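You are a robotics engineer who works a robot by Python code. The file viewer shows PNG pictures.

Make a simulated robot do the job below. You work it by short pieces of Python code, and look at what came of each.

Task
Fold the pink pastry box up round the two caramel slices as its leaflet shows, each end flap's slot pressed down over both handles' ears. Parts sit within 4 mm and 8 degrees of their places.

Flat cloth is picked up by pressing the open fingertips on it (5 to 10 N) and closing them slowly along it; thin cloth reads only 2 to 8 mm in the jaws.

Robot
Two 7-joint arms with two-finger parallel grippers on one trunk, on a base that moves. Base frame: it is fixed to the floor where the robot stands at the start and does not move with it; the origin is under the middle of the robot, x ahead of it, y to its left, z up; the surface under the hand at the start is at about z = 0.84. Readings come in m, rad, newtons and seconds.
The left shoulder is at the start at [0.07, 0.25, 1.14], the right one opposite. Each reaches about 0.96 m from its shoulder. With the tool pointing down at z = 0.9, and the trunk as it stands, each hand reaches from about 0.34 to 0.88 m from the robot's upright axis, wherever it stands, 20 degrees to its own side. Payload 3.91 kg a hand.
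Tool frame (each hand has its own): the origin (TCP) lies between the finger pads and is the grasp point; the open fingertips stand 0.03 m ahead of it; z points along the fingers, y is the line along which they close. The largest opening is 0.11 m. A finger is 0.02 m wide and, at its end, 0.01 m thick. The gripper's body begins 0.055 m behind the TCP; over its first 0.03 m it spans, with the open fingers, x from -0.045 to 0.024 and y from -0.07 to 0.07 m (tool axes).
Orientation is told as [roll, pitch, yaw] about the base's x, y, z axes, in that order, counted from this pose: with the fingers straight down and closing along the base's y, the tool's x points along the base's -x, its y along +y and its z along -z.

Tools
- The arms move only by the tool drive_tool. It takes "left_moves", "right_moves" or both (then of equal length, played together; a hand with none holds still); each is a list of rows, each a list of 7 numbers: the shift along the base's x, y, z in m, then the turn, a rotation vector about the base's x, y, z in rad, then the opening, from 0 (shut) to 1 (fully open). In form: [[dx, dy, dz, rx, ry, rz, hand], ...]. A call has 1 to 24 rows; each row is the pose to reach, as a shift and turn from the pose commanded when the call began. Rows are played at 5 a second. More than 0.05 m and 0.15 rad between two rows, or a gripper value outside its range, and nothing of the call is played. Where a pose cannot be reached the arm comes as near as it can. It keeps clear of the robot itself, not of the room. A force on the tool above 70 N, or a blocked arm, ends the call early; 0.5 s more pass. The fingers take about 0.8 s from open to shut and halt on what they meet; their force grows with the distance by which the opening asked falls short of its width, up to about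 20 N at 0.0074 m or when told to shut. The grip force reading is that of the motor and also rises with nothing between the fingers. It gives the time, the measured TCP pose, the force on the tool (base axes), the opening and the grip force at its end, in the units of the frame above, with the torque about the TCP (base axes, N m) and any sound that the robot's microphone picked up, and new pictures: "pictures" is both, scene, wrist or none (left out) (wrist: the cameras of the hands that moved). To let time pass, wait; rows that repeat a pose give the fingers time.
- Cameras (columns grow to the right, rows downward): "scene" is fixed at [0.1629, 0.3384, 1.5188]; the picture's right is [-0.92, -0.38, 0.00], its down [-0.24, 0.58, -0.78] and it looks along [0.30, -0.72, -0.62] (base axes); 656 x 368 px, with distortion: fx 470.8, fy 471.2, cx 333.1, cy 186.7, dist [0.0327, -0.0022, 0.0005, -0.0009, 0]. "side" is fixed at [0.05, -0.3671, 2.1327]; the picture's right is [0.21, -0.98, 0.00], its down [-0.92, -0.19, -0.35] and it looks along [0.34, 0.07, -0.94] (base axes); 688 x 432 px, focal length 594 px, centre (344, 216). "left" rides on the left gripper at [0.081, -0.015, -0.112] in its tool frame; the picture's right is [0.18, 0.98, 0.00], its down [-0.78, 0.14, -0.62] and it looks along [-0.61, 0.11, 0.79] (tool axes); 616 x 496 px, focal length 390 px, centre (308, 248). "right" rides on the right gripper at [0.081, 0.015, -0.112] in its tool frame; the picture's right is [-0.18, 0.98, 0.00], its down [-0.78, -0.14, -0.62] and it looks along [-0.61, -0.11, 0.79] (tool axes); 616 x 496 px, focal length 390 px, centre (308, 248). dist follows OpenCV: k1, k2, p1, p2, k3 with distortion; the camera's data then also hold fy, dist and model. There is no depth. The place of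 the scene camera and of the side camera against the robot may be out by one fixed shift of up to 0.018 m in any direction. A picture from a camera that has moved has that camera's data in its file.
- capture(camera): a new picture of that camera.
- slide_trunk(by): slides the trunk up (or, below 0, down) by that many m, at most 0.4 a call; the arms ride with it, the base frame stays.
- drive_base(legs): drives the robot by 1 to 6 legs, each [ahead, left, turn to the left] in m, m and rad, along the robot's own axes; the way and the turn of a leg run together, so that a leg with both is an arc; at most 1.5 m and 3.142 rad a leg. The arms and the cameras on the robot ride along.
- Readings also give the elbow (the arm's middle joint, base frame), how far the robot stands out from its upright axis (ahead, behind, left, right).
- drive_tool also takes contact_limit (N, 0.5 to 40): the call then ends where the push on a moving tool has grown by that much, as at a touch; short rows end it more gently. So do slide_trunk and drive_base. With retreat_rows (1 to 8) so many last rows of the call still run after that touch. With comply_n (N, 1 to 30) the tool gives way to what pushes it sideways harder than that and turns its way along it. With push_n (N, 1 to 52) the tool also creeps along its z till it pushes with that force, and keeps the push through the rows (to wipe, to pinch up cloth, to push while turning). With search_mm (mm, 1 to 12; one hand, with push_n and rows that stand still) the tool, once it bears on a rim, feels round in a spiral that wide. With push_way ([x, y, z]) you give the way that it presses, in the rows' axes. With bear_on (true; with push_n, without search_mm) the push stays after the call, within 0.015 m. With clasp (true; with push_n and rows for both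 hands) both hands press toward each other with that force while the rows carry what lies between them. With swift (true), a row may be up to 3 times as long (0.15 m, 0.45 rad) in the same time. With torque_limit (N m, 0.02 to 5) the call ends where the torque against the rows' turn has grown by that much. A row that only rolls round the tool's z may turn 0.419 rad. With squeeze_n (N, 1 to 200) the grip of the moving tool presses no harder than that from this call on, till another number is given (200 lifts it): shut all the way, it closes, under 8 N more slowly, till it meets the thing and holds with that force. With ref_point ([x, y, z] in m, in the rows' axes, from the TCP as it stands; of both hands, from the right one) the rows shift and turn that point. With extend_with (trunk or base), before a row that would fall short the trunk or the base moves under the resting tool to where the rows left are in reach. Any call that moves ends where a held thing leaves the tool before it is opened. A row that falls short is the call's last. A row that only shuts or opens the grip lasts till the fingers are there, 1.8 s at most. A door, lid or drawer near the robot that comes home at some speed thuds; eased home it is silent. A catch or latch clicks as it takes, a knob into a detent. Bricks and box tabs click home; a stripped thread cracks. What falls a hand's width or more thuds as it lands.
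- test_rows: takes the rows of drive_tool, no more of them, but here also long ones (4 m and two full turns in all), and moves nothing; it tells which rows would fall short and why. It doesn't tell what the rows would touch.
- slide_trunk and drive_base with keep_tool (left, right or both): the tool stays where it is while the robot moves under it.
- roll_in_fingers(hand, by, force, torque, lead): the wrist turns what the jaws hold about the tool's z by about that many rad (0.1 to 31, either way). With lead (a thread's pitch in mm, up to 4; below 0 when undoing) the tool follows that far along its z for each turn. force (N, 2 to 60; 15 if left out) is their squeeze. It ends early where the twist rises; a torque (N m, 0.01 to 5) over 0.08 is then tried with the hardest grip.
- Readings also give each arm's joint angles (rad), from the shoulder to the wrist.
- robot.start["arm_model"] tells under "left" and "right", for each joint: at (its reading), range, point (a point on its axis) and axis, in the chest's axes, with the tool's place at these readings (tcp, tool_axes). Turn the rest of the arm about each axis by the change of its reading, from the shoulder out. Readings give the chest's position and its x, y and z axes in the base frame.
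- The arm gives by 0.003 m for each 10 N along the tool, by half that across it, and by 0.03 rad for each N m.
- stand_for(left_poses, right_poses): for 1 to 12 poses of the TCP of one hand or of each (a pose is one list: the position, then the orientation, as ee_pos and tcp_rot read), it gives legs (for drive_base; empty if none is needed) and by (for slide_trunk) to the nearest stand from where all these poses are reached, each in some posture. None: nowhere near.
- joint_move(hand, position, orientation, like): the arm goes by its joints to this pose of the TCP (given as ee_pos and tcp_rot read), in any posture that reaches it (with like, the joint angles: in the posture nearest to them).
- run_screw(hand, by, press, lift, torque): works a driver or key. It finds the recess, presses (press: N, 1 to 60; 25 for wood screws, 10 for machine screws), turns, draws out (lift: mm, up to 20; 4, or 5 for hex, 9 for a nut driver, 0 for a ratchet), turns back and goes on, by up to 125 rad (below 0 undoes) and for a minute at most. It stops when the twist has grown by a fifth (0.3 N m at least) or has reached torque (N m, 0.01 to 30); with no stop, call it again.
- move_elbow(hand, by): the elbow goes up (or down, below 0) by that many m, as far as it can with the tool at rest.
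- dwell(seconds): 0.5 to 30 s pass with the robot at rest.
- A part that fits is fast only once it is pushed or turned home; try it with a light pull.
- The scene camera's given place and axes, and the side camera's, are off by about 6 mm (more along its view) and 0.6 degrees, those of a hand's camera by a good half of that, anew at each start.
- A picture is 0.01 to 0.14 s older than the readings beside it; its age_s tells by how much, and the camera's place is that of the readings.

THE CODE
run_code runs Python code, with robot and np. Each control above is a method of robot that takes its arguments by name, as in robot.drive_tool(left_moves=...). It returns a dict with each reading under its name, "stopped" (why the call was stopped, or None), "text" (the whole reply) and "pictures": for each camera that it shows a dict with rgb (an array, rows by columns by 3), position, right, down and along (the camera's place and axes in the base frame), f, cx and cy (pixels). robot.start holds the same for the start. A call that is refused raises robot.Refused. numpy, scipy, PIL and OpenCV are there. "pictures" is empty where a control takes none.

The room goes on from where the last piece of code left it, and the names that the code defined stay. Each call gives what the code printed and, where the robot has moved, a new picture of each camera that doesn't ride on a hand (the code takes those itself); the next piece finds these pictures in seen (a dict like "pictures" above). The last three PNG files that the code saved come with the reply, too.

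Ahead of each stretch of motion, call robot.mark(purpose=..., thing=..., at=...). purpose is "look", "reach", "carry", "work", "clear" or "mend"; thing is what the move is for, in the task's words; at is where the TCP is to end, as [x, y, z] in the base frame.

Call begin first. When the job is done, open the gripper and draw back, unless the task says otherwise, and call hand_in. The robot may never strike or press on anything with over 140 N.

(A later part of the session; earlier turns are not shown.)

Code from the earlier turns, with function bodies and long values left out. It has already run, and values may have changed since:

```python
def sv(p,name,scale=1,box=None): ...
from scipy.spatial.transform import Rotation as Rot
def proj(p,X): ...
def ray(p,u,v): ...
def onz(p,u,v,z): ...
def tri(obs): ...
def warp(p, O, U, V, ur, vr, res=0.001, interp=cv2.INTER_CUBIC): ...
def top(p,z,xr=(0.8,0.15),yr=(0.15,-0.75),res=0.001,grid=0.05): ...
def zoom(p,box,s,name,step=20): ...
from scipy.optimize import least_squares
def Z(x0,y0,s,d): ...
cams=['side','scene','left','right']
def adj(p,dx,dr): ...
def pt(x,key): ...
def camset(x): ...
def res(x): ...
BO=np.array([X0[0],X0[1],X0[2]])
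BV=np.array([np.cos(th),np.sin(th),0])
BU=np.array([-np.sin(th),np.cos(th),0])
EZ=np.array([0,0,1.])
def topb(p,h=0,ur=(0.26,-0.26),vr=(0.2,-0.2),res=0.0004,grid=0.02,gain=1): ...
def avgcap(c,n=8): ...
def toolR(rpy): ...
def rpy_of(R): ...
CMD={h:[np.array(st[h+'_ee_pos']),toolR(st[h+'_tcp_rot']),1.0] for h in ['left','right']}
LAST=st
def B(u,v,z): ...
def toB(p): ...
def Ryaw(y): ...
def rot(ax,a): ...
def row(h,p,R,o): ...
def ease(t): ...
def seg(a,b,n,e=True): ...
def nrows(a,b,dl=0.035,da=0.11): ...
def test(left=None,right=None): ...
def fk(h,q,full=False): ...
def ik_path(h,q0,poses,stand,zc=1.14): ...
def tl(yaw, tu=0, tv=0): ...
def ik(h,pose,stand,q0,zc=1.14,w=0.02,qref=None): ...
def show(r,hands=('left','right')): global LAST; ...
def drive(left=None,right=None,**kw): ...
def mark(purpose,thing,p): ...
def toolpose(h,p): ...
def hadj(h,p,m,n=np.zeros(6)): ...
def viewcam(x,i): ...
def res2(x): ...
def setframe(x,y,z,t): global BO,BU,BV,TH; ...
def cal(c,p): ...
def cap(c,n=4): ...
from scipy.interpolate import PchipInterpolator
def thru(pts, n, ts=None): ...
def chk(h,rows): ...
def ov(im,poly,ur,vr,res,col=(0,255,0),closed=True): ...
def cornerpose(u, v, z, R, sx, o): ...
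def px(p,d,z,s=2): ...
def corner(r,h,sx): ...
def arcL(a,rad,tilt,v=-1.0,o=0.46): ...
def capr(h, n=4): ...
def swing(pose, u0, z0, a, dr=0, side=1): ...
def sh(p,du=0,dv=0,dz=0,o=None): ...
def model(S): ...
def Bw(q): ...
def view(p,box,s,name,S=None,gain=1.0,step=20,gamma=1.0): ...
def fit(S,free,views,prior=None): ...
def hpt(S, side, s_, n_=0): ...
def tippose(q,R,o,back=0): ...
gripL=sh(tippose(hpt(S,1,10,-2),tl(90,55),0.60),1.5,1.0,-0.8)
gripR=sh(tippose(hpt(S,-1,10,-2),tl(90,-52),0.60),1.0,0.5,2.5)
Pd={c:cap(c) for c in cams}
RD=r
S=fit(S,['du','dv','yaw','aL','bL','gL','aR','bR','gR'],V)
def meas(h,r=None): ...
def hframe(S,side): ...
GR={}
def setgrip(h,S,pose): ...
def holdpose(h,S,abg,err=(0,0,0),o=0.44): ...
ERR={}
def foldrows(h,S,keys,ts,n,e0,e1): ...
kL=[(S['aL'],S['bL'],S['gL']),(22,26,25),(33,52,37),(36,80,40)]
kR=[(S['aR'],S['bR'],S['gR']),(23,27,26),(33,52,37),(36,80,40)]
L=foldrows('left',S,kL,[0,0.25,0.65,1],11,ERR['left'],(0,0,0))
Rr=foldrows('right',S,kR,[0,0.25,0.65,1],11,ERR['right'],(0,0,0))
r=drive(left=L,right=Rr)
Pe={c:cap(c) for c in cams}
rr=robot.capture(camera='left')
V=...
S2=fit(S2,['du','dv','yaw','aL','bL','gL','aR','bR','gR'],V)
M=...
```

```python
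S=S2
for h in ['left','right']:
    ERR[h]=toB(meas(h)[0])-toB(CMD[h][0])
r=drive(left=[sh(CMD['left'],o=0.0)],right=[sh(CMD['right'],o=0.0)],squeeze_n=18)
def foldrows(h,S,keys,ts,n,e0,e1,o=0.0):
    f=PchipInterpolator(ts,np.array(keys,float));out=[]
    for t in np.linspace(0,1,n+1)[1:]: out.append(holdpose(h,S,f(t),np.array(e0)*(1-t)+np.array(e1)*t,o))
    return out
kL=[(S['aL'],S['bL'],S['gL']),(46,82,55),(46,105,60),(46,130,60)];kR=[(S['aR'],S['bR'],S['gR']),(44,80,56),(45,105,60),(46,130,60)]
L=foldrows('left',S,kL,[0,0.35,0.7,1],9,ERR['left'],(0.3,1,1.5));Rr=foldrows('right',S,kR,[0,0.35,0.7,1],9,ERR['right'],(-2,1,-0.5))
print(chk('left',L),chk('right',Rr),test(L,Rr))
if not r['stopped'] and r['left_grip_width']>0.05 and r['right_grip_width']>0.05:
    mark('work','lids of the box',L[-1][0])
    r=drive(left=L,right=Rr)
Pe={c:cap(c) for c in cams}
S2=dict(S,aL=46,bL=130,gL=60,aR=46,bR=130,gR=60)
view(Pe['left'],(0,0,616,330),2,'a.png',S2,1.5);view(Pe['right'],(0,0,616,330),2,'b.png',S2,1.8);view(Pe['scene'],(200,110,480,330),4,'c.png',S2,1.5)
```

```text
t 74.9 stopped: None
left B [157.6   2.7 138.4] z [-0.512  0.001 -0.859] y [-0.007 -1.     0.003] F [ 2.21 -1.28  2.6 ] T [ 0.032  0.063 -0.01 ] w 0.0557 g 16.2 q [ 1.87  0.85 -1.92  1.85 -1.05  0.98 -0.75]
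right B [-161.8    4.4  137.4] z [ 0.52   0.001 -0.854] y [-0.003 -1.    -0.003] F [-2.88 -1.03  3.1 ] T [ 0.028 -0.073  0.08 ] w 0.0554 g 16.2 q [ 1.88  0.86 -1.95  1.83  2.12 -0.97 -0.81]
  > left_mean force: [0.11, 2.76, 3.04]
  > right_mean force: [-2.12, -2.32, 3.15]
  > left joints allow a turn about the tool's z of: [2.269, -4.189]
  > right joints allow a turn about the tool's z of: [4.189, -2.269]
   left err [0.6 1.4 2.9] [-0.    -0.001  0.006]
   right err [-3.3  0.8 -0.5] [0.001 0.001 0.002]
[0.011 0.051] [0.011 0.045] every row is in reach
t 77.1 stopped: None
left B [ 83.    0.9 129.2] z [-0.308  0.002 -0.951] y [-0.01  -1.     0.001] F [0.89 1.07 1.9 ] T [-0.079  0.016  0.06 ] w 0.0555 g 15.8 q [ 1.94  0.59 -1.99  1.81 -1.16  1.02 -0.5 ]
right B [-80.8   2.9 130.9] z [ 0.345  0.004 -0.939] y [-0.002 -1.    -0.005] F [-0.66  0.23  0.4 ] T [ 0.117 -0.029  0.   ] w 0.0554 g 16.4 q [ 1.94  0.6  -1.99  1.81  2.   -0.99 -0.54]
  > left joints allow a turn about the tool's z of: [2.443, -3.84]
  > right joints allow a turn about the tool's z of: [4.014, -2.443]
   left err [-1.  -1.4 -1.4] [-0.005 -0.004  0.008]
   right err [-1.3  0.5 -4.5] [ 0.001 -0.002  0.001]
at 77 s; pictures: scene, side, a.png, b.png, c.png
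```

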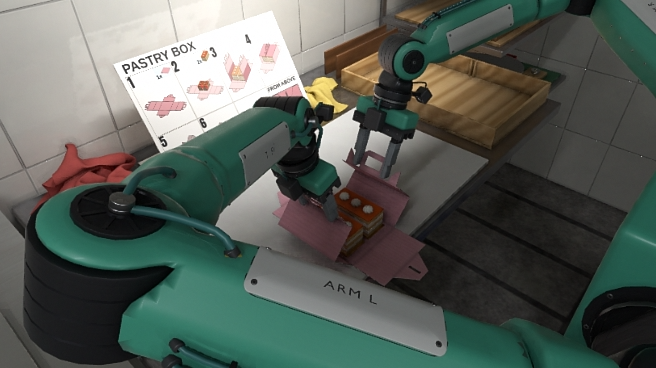

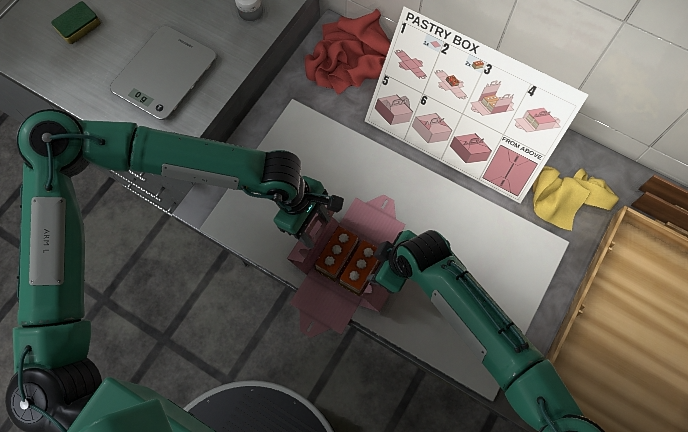

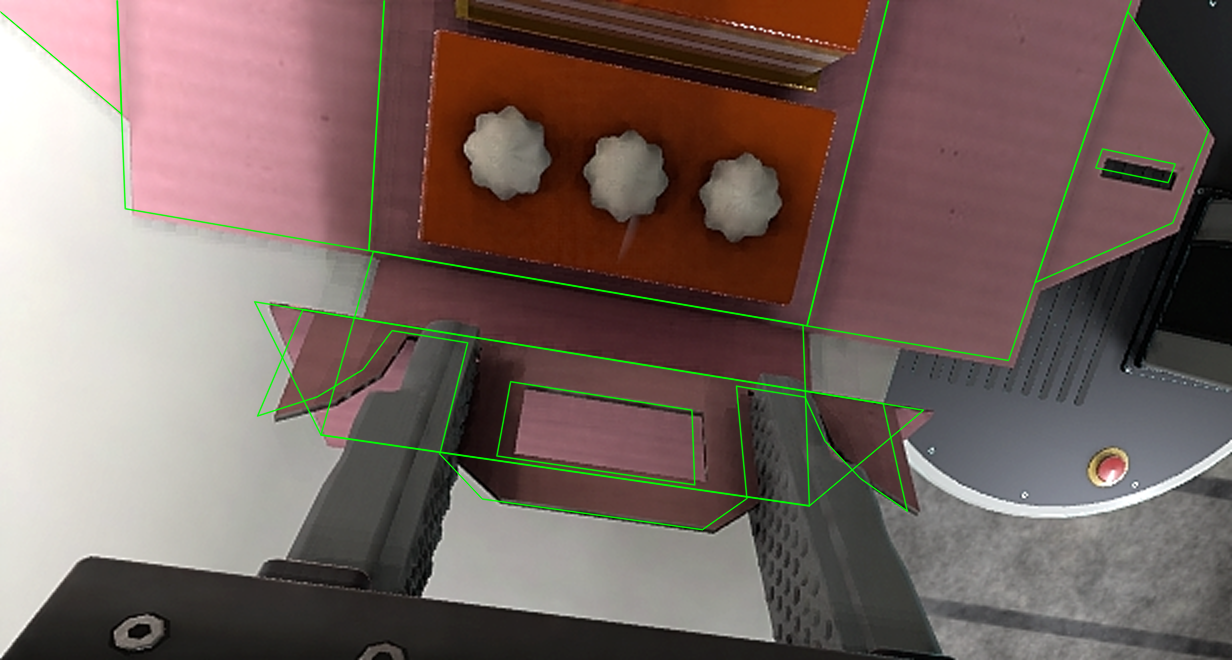

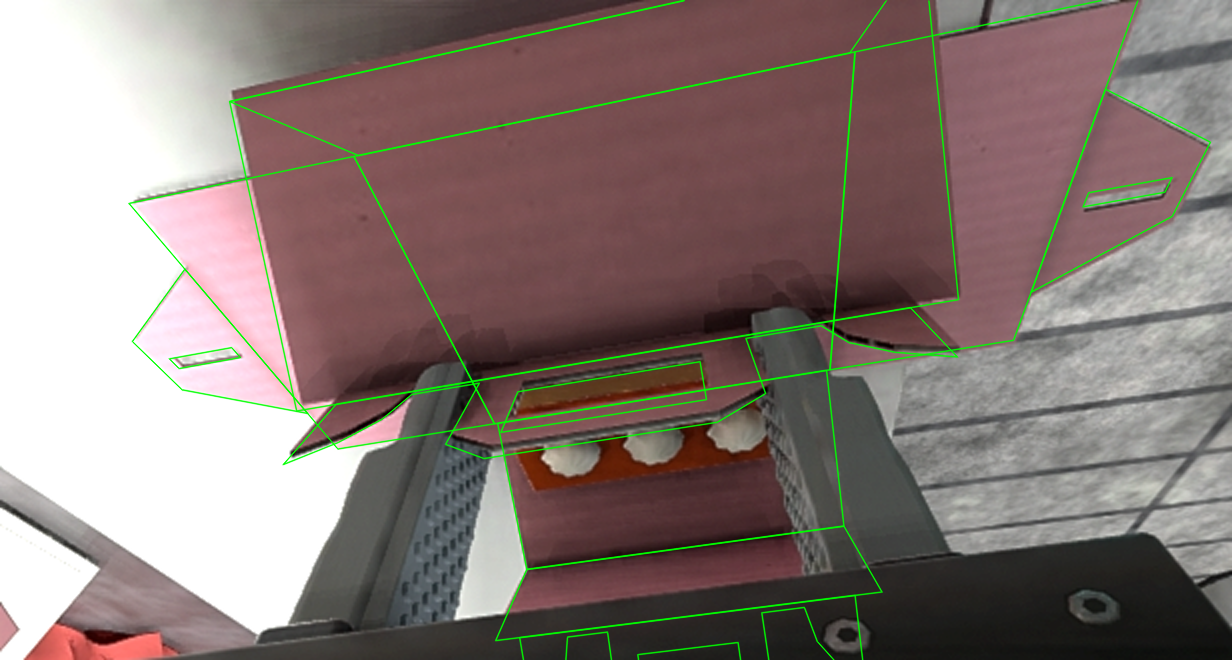

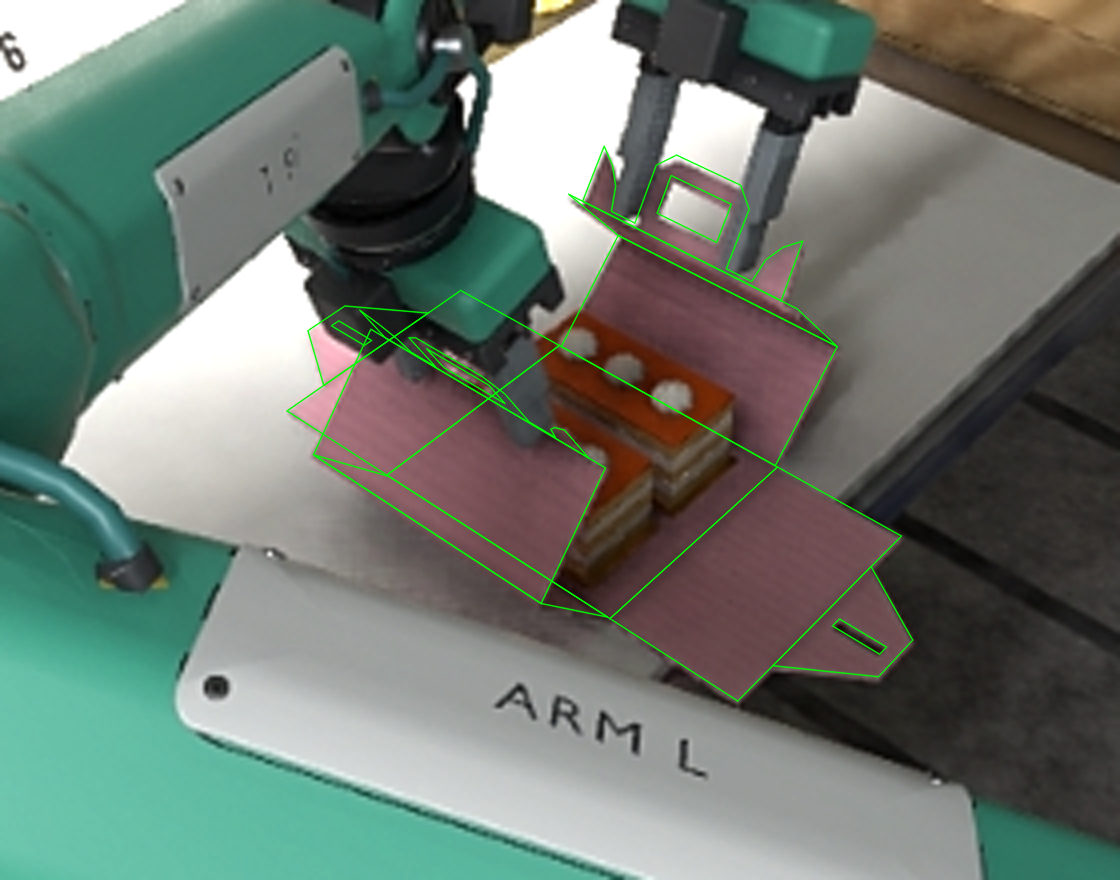

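```python
V=[(Pe['left'],Z(0,0,2,{('lid',1,1):(269,304),('lid',1,-1):(935,411),('ear',1,1):(275,419),('ear',1,-1):(919,512),('top',1,1):(498,501),('top',1,-1):(713,531),('ew',1,-1):(1015,365),('ew',1,1):(131,214),('w',1,1):(327,446),('ft',1,-1):(1178,228)})),
   (Pe['right'],Z(0,0,2,{('ear',-1,1):(291,453),('ear',-1,-1):(960,348),('lid',-1,1):(302,402),('lid',-1,-1):(959,297),('ew',-1,1):(135,201),('w',-1,1):(232,91),('fb',-1,-1):(1104,93),('ft',-1,-1):(1208,146)})),
   (Pe['scene'],Z(200,110,4,{('ew',1,-1):(740,702),('ew',-1,-1):(903,537),('w',-1,-1):(839,349),('w',1,-1):(544,604),('w',1,1):(314,457),('lid',1,-1):(607,470),('ear',-1,1):(605,150),('ear',-1,-1):(803,244),('b',-1,-1):(778,466),('ew',1,1):(289,411)}))]
S=fit(S2,['du','dv','yaw','aL','bL','gL','aR','bR','gR'],V)
for h in ['left','right']:
    ERR[h]=toB(meas(h)[0])-toB(CMD[h][0]);old=GR[h];setgrip(h,S,[meas(h)[0],CMD[h][1]])
    print(h,(old[0]@M*1000).round(1),(GR[h][0]@M*1000).round(1),np.degrees(Rot.from_matrix(GR[h][1]@old[1].T).as_rotvec()@M).round(1))
kL=[(S['aL'],S['bL'],S['gL']),(45,150,64),(44,168,69),(57,172,74),(72,176,79),(88,178,82)];kR=[(S['aR'],S['bR'],S['gR']),(30,112,45),(21,101,36),(21,101,36)]
L=foldrows('left',S,kL,[0,0.25,0.45,0.62,0.8,1],17,ERR['left'],(-1,-1.2,-2));Rr=foldrows('right',S,kR,[0,0.25,0.5,1],17,ERR['right'],(-2,0.8,-1.5))
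tt=test(L,Rr);print(chk('left',L),chk('right',Rr),tt)
assert 'every row' in tt
mark('work','left lid and wall of the box',L[-1][0])
r=drive(left=L,right=Rr)
Pe={c:cap(c) for c in cams}
S2=dict(S,aL=88,bL=178,gL=82,aR=21,bR=101,gR=36)
view(Pe['left'],(0,0,616,330),2,'a.png',S2,1.5);view(Pe['right'],(0,0,616,330),2,'b.png',S2,1.8);view(Pe['scene'],(200,110,480,330),4,'c.png',S2,1.5)
```

```text
rms 1.35 {'du': '0.0+-0.1', 'dv': '1.9+-0.1', 'yaw': '0.8+-0.0', 'aL': '46.3+-0.2', 'bL': '131.2+-0.1', 'gL': '59.7+-0.4', 'aR': '43.9+-0.1', 'bR': '130.7+-0.2', 'gR': '60.1+-0.3'}
left [36.5  0.8  4.2] [33.8  0.2  4.3] [-0.2  0.3 -0.1]
right [-36.   -0.9  10.4] [-34.3  -0.2   9.9] [ 0.2  0.1 -0.1]
[0.007 0.031] [0.01  0.072] every row is in reach
t 81.0 stopped: None
left B [  5.8   2.1 107.4] z [ 0.076 -0.002 -0.997] y [-0.002 -1.     0.002] F [ 0.3  -3.16  0.3 ] T [-0.073  0.035 -0.31 ] w 0.0555 g 15.9 q [ 1.96  0.2  -2.06  1.62 -1.2   1.25 -0.31]
right B [-141.1    3.2  115.7] z [ 0.698  0.004 -0.716] y [ 0.006 -1.     0.   ] F [-1.09  2.38  0.6 ] T [-0.076 -0.037 -0.12 ] w 0.0554 g 15.7 q [ 1.7   0.9  -1.84  1.84  2.21 -0.82 -0.94]
  > left joints allow a turn about the tool's z of: [2.618, -3.665]
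  > right joints allow a turn about the tool's z of: [4.363, -2.094]
   left err [ 1.  -1.2  1.8] [-0.008 -0.004 -0.003]
   right err [-4.5  0.2 -2.3] [-0.001 -0.002 -0.006]
at 81 s; pictures: scene, side, a.png, b.png, c.png
```

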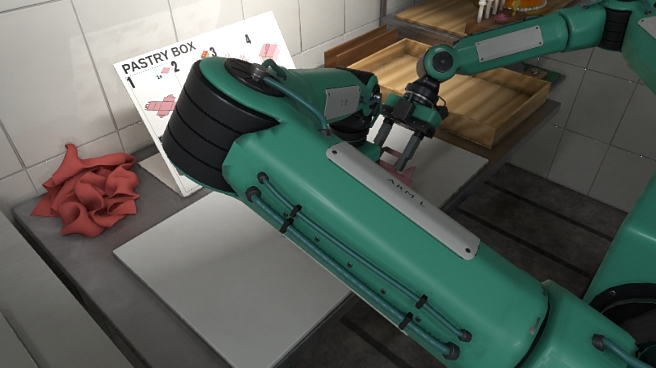

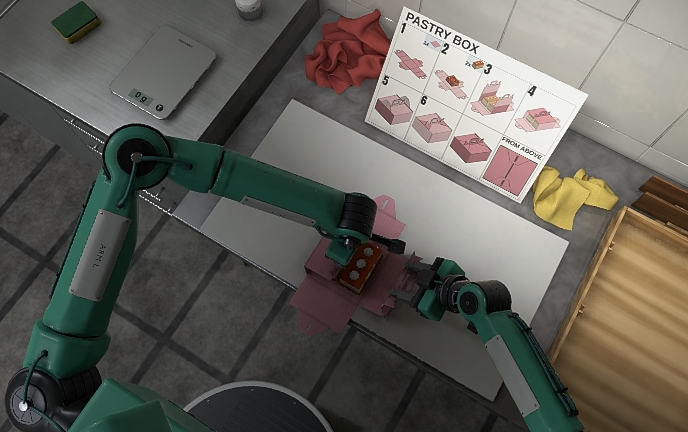

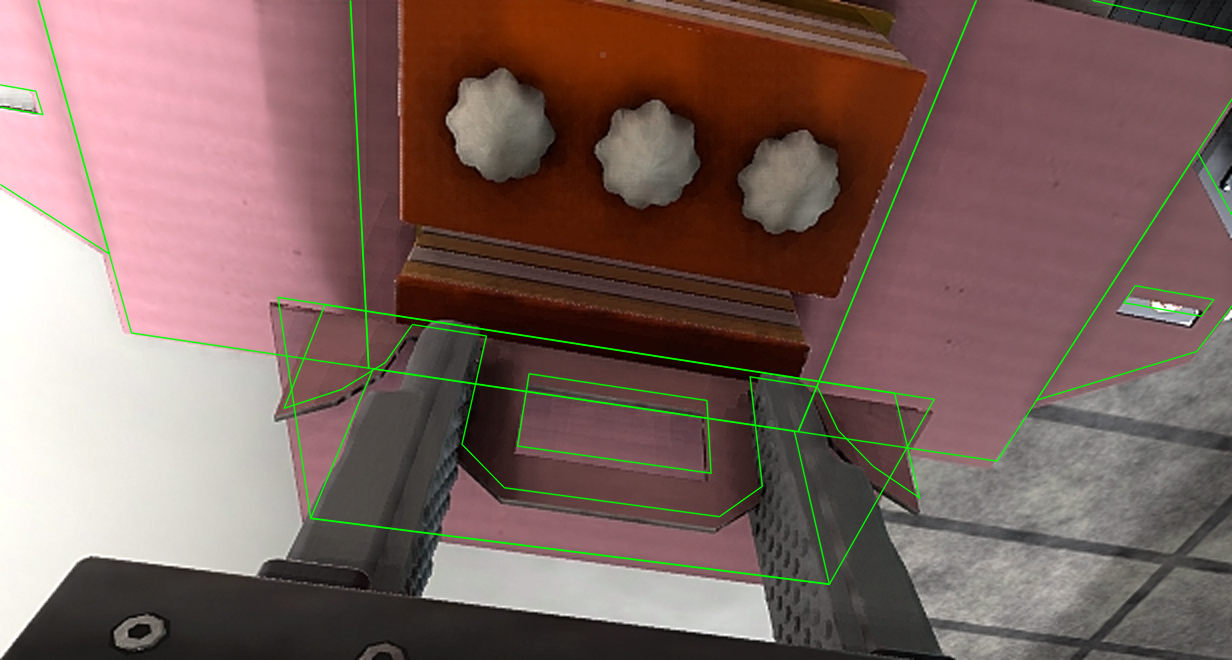

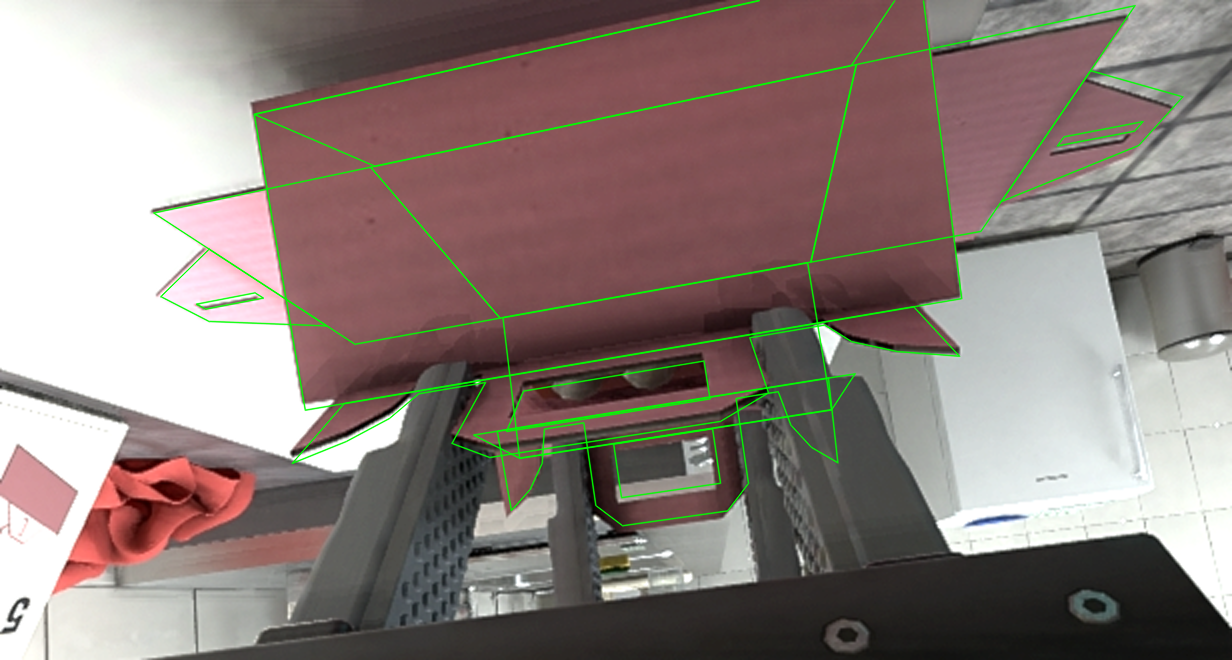

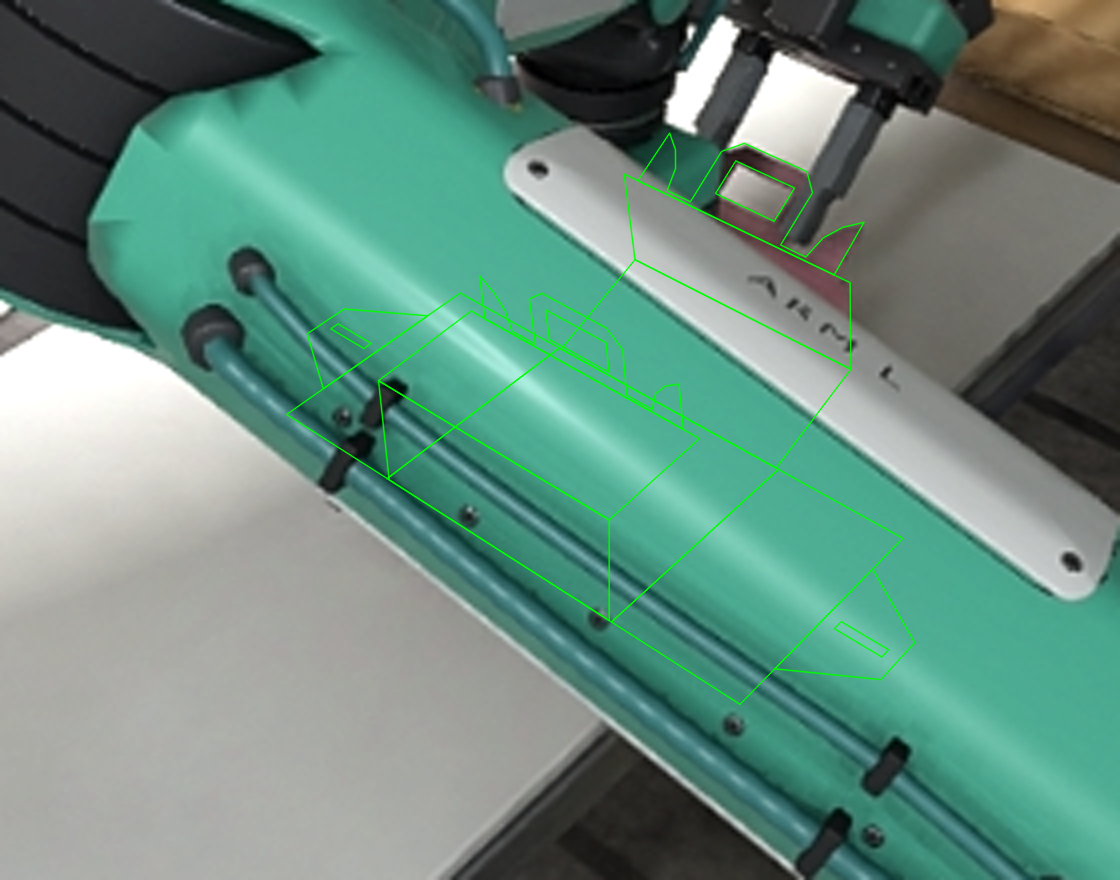

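```python
def fit(S,free,views,sp=0.001,sr=0.003,sig=0.6):
    hv=[i for i,(p,o) in enumerate(views) if abs(p['f']-390)<1];nf=len(free)
    def cam(x,i):
        if i not in hv: return views[i][0]
        n=x[nf+6*hv.index(i):nf+6*hv.index(i)+6];return adj(views[i][0],n[:3]*sp,n[3:]*sr)
    def f(x):
        T=dict(S);T.update(zip(free,x[:nf]));pts=model(T)[0];r=[]
        for i,(p,o) in enumerate(views):
            q=cam(x,i)
            for k,uv in o.items(): r+=list((proj(q,Bw(pts[k]))-uv)/sig)
        r+=list((x[:nf]-np.array([S[k] for k in free]))*0.02)+list(x[nf:])
        return np.array(r)
    s=least_squares(f,np.r_[[S[k] for k in free],np.zeros(6*len(hv))]);T=dict(S);T.update(zip(free,map(float,s.x[:nf])))
    sd=np.sqrt(np.diag(np.linalg.inv(s.jac.T@s.jac)))
    print('rms %.2f'%(sig*np.sqrt(np.mean(s.fun[:-len(s.x)]**2))),{k:'%.1f+-%.1f'%(T[k],e) for k,e in zip(free,sd)},s.x[nf:].round(1))
    global FC
    FC=[cam(s.x,i) for i in range(len(views))]
    return T
view(Pe['left'],(0,120,308,300),4,'a.png',None,2.0);view(Pe['left'],(308,120,616,300),4,'b.png',None,2.0);view(Pe['side'],(270,180,440,350),6,'c.png',S2,1.8)
```

```text
at 81 s; pictures: a.png, b.png, c.png
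```

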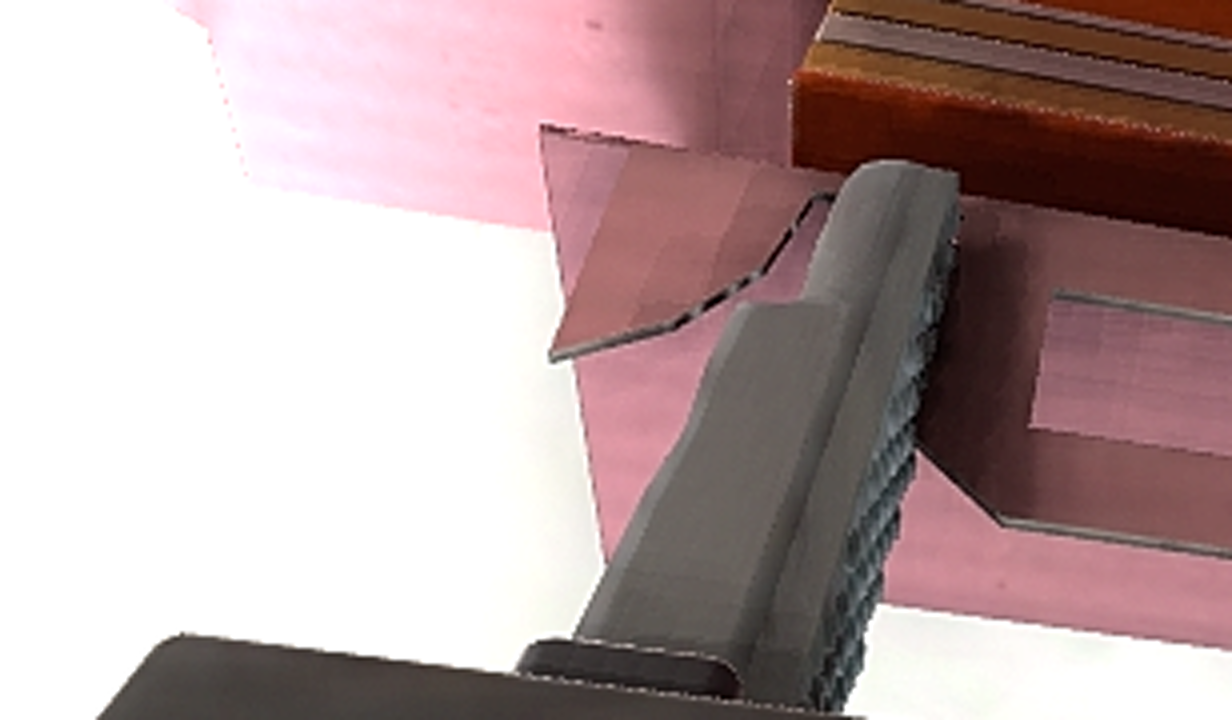

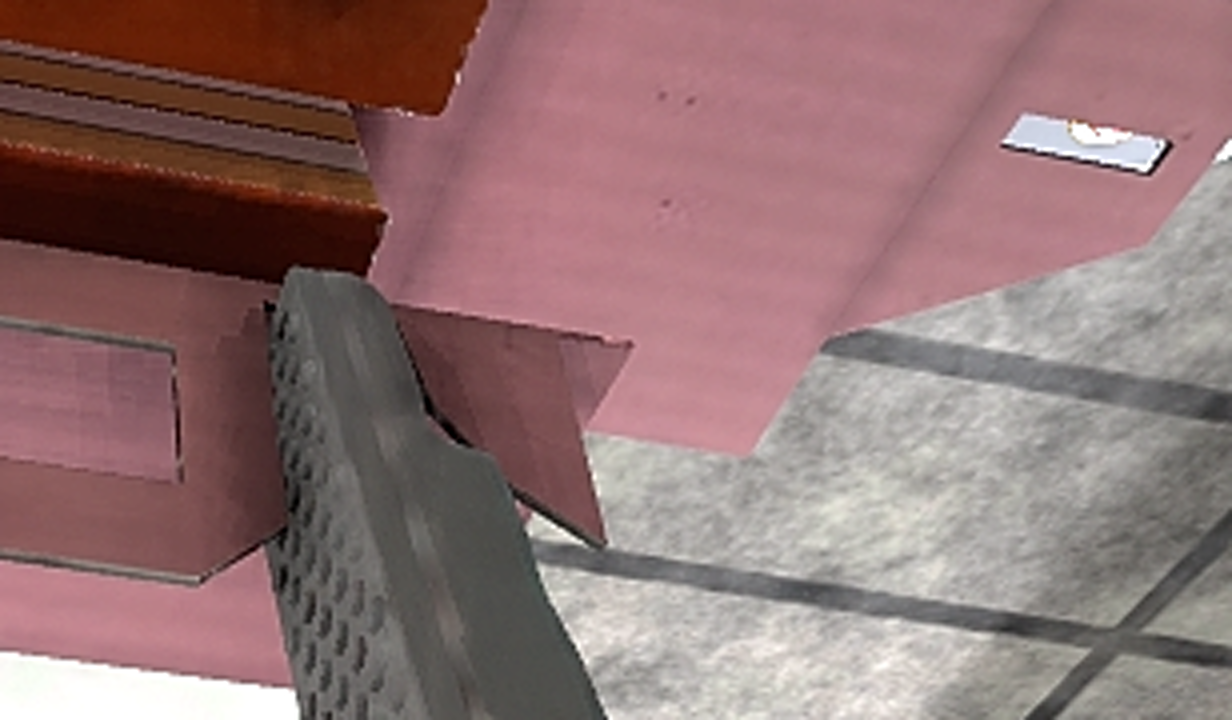

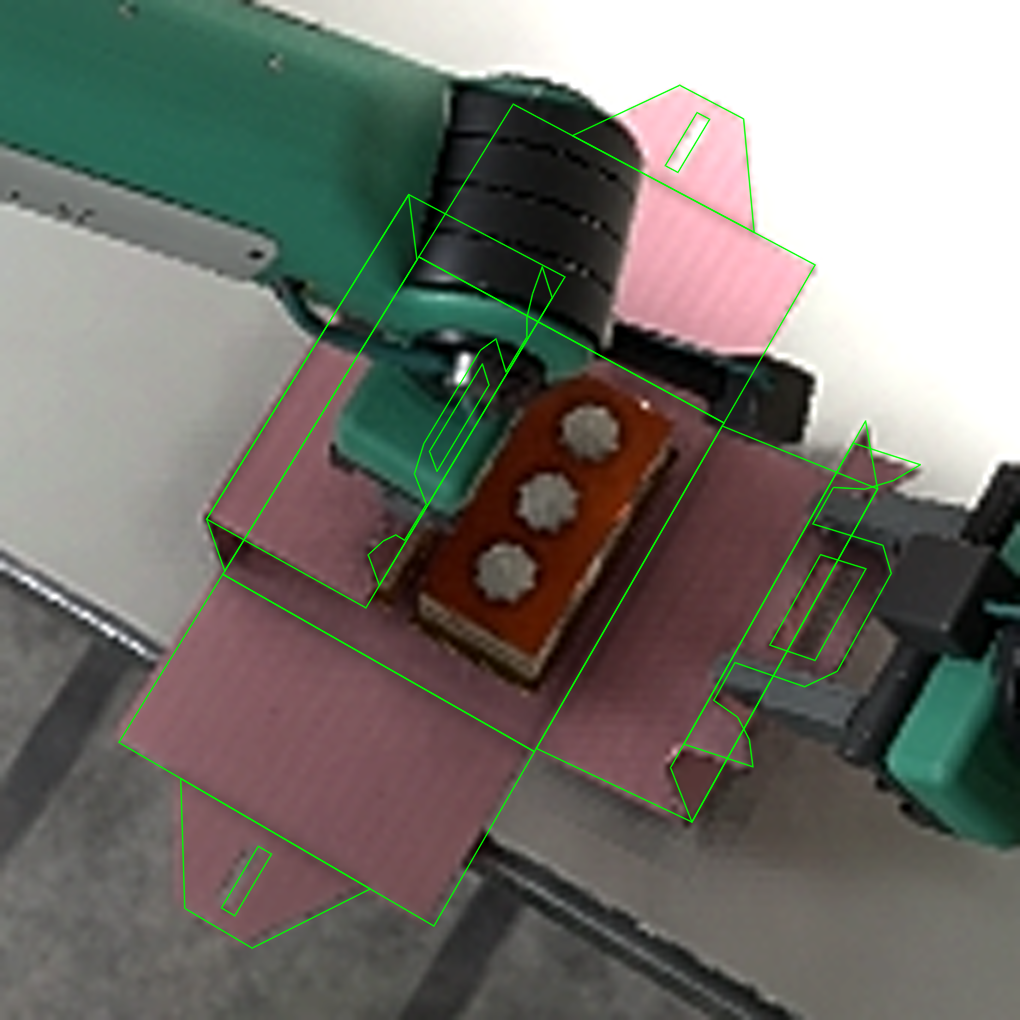

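```python
V=[(Pe['left'],{**Z(0,120,4,{('lid',1,1):(540,128),('ear',1,1):(550,357),('top',1,1):(1002,522),('ew',1,1):(247,184),('fb',1,1):(207,27)}),**Z(308,120,4,{('lid',1,-1):(634,342),('ear',1,-1):(607,546),('top',1,-1):(202,580),('ew',1,-1):(750,457),('fb',1,-1):(826,338),('ft',1,-1):(1151,243)})}),
   (Pe['right'],Z(0,0,2,{('ear',-1,1):(291,453),('ear',-1,-1):(960,350),('lid',-1,1):(302,402),('lid',-1,-1):(960,296),('ew',-1,1):(152,210),('w',-1,1):(252,103),('ew',-1,-1):(1128,15),('ft',-1,-1):(1173,106),('ear',1,1):(506,516),('top',1,1):(620,529),('top',1,-1):(727,515)})),
   (Pe['side'],Z(270,180,6,{('ew',1,-1):(114,739),('ew',-1,-1):(430,924),('ew',-1,1):(814,264),('w',1,-1):(203,516),('ft',1,-1):(179,906),('ft',-1,-1):(247,947)}))]
S=fit(S2,['du','dv','yaw','aL','bL','gL','aR','bR','gR'],V)
p=FC[0]
for k,(X,Y,x0) in {'Lslice far in':(792,74,0),'Lslice near in':(387,213,308),'Rslice near in':(441,116,308)}.items():
    print(k,toB(onz(p,x0+X/4-.5,120+Y/4-.5,BO[2]+0.0445)).round(1))
```

```text
rms 0.51 {'du': '0.8+-0.5', 'dv': '2.0+-0.4', 'yaw': '0.3+-0.1', 'aL': '88.3+-0.3', 'bL': '176.6+-0.2', 'gL': '82.1+-0.4', 'aR': '19.6+-0.3', 'bR': '100.6+-0.3', 'gR': '35.9+-0.4'} [-0.1 -0.1 -1.4  0.1  0.5  0.4 -0.6  0.1 -0.1 -0.3 -0.9  1.2]
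Lslice far in [ 8.2 53.7 44.5]
Lslice near in [  7.5 -46.3  44.5]
Rslice near in [ -6.1 -47.9  44.5]
at 81 s; pictures: none, as the robot has not moved
```

```python
def curpose(h): return [CMD[h][0],CMD[h][1]]
# grips are referred to the commanded pose here, so the next small moves are exact as increments
for h in ['left','right']: setgrip(h,S,curpose(h))
k1=[(S['aL'],S['bL'],S['gL']),(94,178,82),(99,179,82)]
L=foldrows('left',S,k1,[0,0.45,1],4,(0,0,0),(0,0.6,0));L+=[L[-1]]*2
mark('work','left wall of the box',L[-1][0])
r=drive(left=L)
Pq=cap('left',1)
k2=[(99,179,82),(86,172,82),(68,155,82),(64,151,82)]
L=foldrows('left',S,k2,[0,0.33,0.8,1],7,(0,0.6,0),(0,0.6,0))
if not r['stopped']:
    r=drive(left=L)
    r=drive(left=[sh(L[-1],o=0.58)])
Pe={c:cap(c) for c in cams}
S2=dict(S,aL=64,bL=151,gL=82)
view(Pe['left'],(0,0,616,330),2,'a.png',S2,1.5);view(Pq,(0,0,616,330),2,'b.png',dict(S,aL=99,bL=179),1.5);view(Pe['side'],(270,180,440,350),6,'c.png',S2,1.8)
```

```text
t 82.9 stopped: None
left B [ -8.5   2.  101.1] z [ 0.073 -0.003 -0.997] y [-0.006 -1.     0.003] F [-0.69  0.13  0.  ] T [-0.111  0.017 -0.22 ] w 0.0554 g 15.7 q [ 1.95  0.17 -2.05  1.6  -1.2   1.24 -0.3 ]
  > left_mean force: [-0.47, 0.7, 0.48]
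  > right_mean force: [1.63, -1.18, 0.5]
  > left joints allow a turn about the tool's z of: [2.618, -3.665]
   left err [-0.8 -0.8 -1. ] [-0.007 -0.006  0.001]
t 84.7 stopped: None
left B [ 40.9   1.  125.6] z [ 0.073 -0.003 -0.997] y [-0.006 -1.     0.003] F [-0.16 -0.47  0.7 ] T [-0.12  0.02 -0.2 ] w 0.0554 g 16.3 q [ 2.01  0.28 -2.06  1.68 -1.19  1.26 -0.35]
  > left joints allow a turn about the tool's z of: [2.618, -3.665]
   left err [ 0.5 -1.5 -1. ] [-0.007 -0.006  0.001]
t 85.5 stopped: None
left B [ 41.    1.3 125.4] z [ 0.075 -0.005 -0.997] y [-0.007 -1.     0.005] F [-0.19 -0.25  0.9 ] T [-0.054 -0.003  0.02 ] w 0.0635 g 0.4 q [ 2.01  0.28 -2.07  1.68 -1.19  1.26 -0.35]
  > left_mean force: [-0.22, 0.06, 0.63]
  > right_mean force: [0.09, -0.67, 0.56]
  > left joints allow a turn about the tool's z of: [2.618, -3.665]
   left err [ 0.6 -1.3 -1.2] [-0.005 -0.004  0.001]
at 86 s; pictures: scene, side, a.png, b.png, c.png
```

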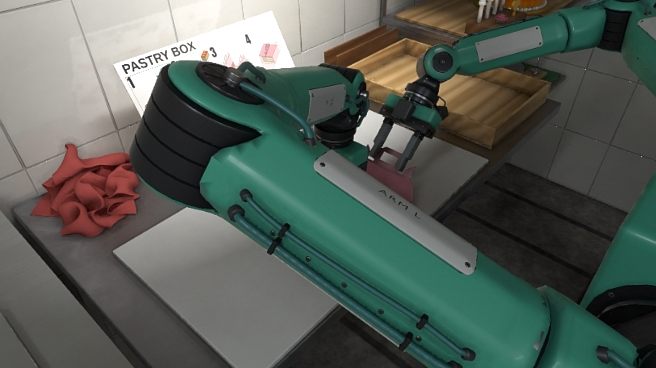

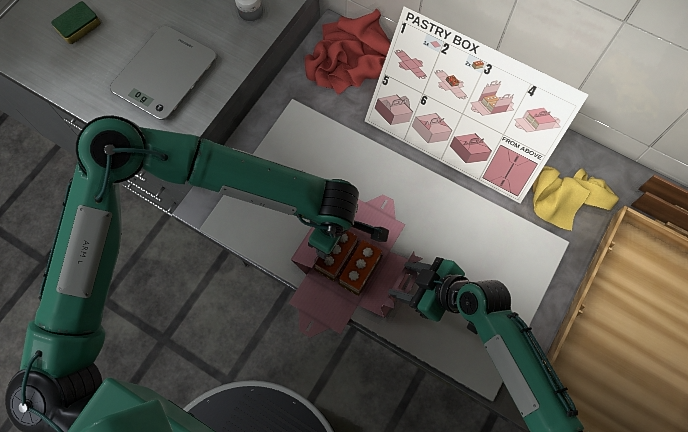

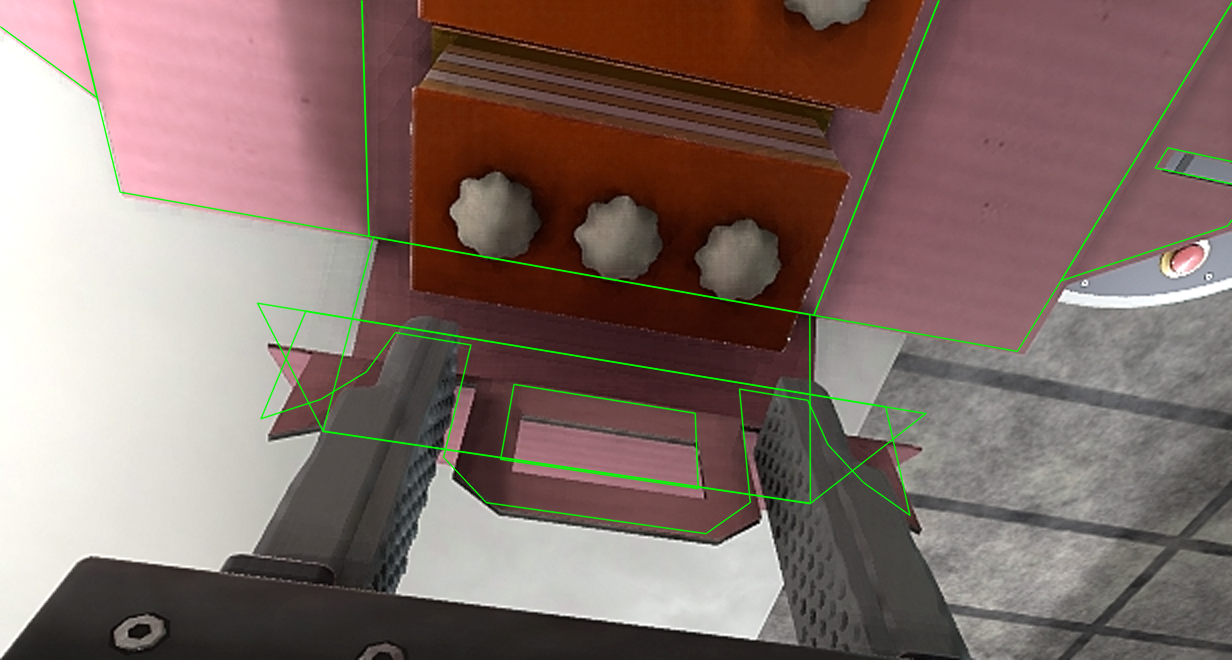

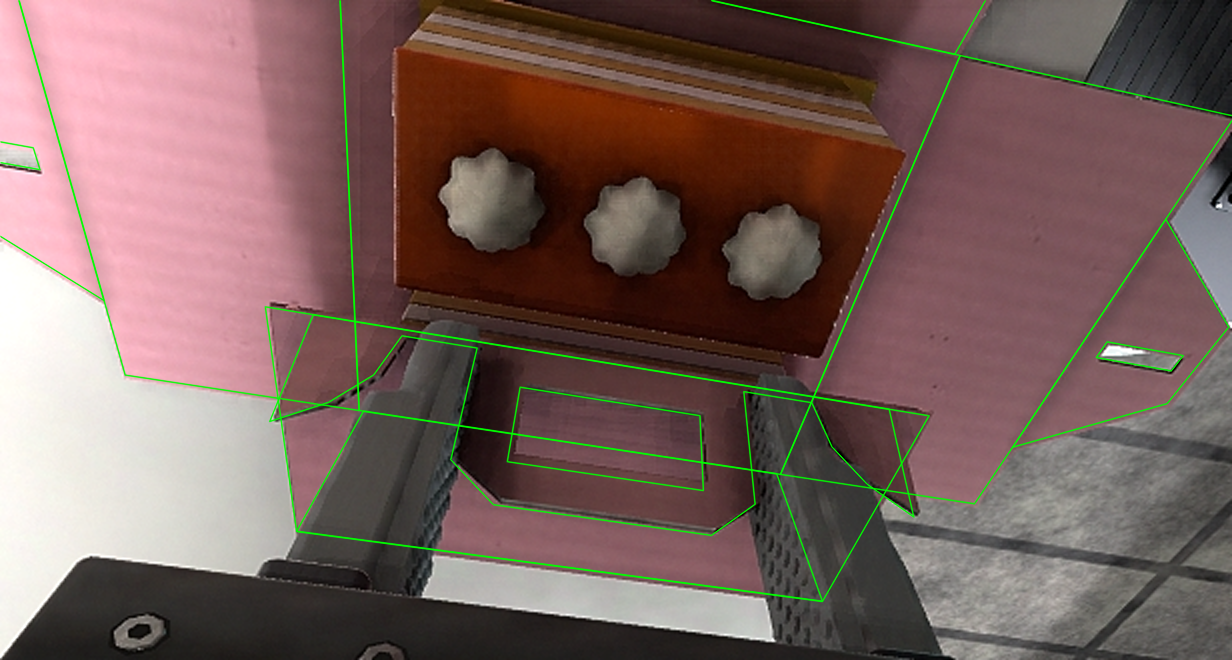

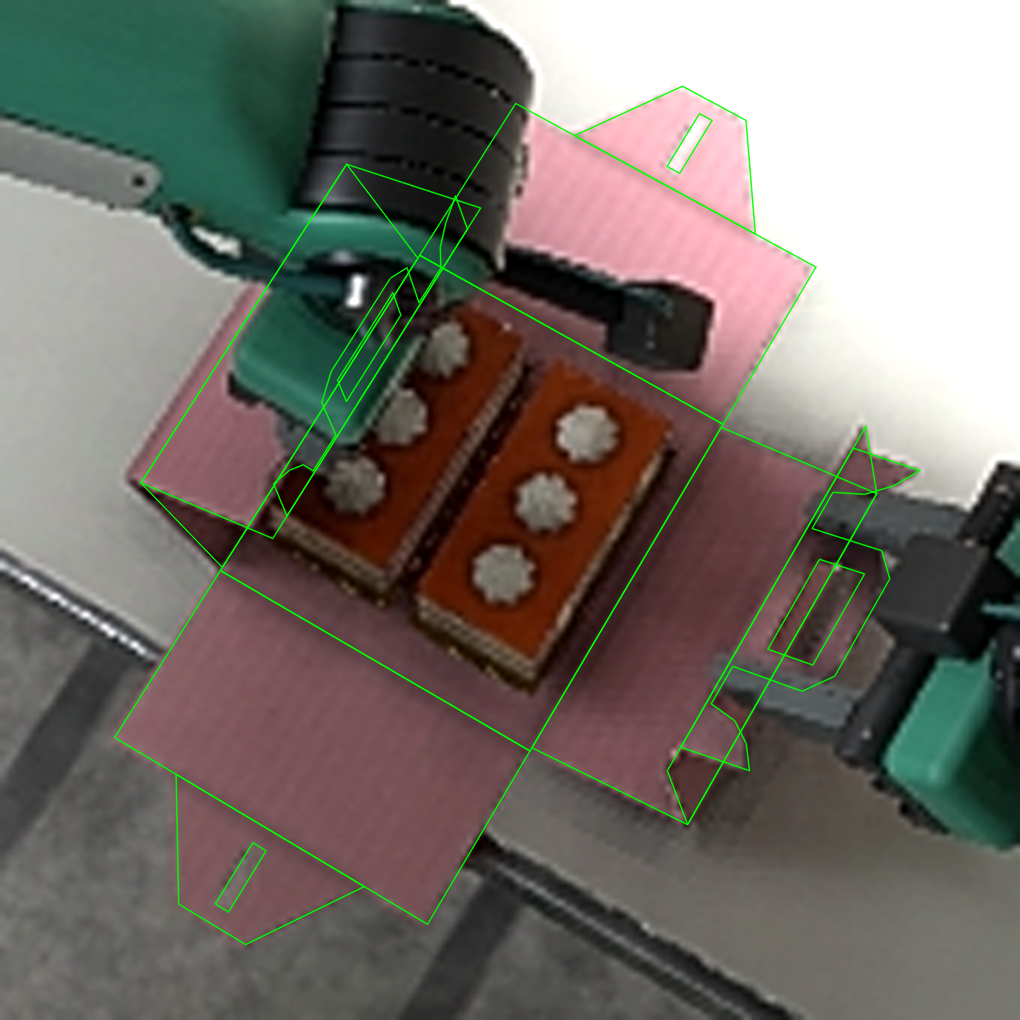

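```python
a=CMD['left']
L=thru([a,sh(a,3,0,18),sh(a,12,0,50),[B(75,2,200),tl(90,0),0.7],[B(150,2,215),tl(90,5),0.85]],11,[0,0.25,0.5,0.75,1])
print(chk('left',L),test(L))
mark('clear','left handle of the box',L[-1][0])
r=drive(left=L)
Pe={c:cap(c) for c in cams}
view(Pe['left'],(0,0,616,330),2,'a.png',None,1.5);view(Pe['right'],(0,0,616,330),2,'b.png',None,1.8);view(Pe['side'],(270,180,440,350),6,'c.png',None,1.8)
```

```text
[0.035 0.032] every row is in reach
t 88.2 stopped: None
left B [154.3   1.5 217.2] z [-0.088  0.003 -0.996] y [-0.004 -1.    -0.003] F [-0.01 -1.58 -0.5 ] T [ 0.003 -0.022  0.   ] w 0.0932 g 0.0 q [ 2.13  0.63 -2.01  1.78 -1.11  1.33 -0.56]
  > left joints allow a turn about the tool's z of: [2.443, -3.84]
   left err [ 4.3 -0.5  2.2] [-0.003 -0.001  0.004]
at 88 s; pictures: scene, side, a.png, b.png, c.png
```

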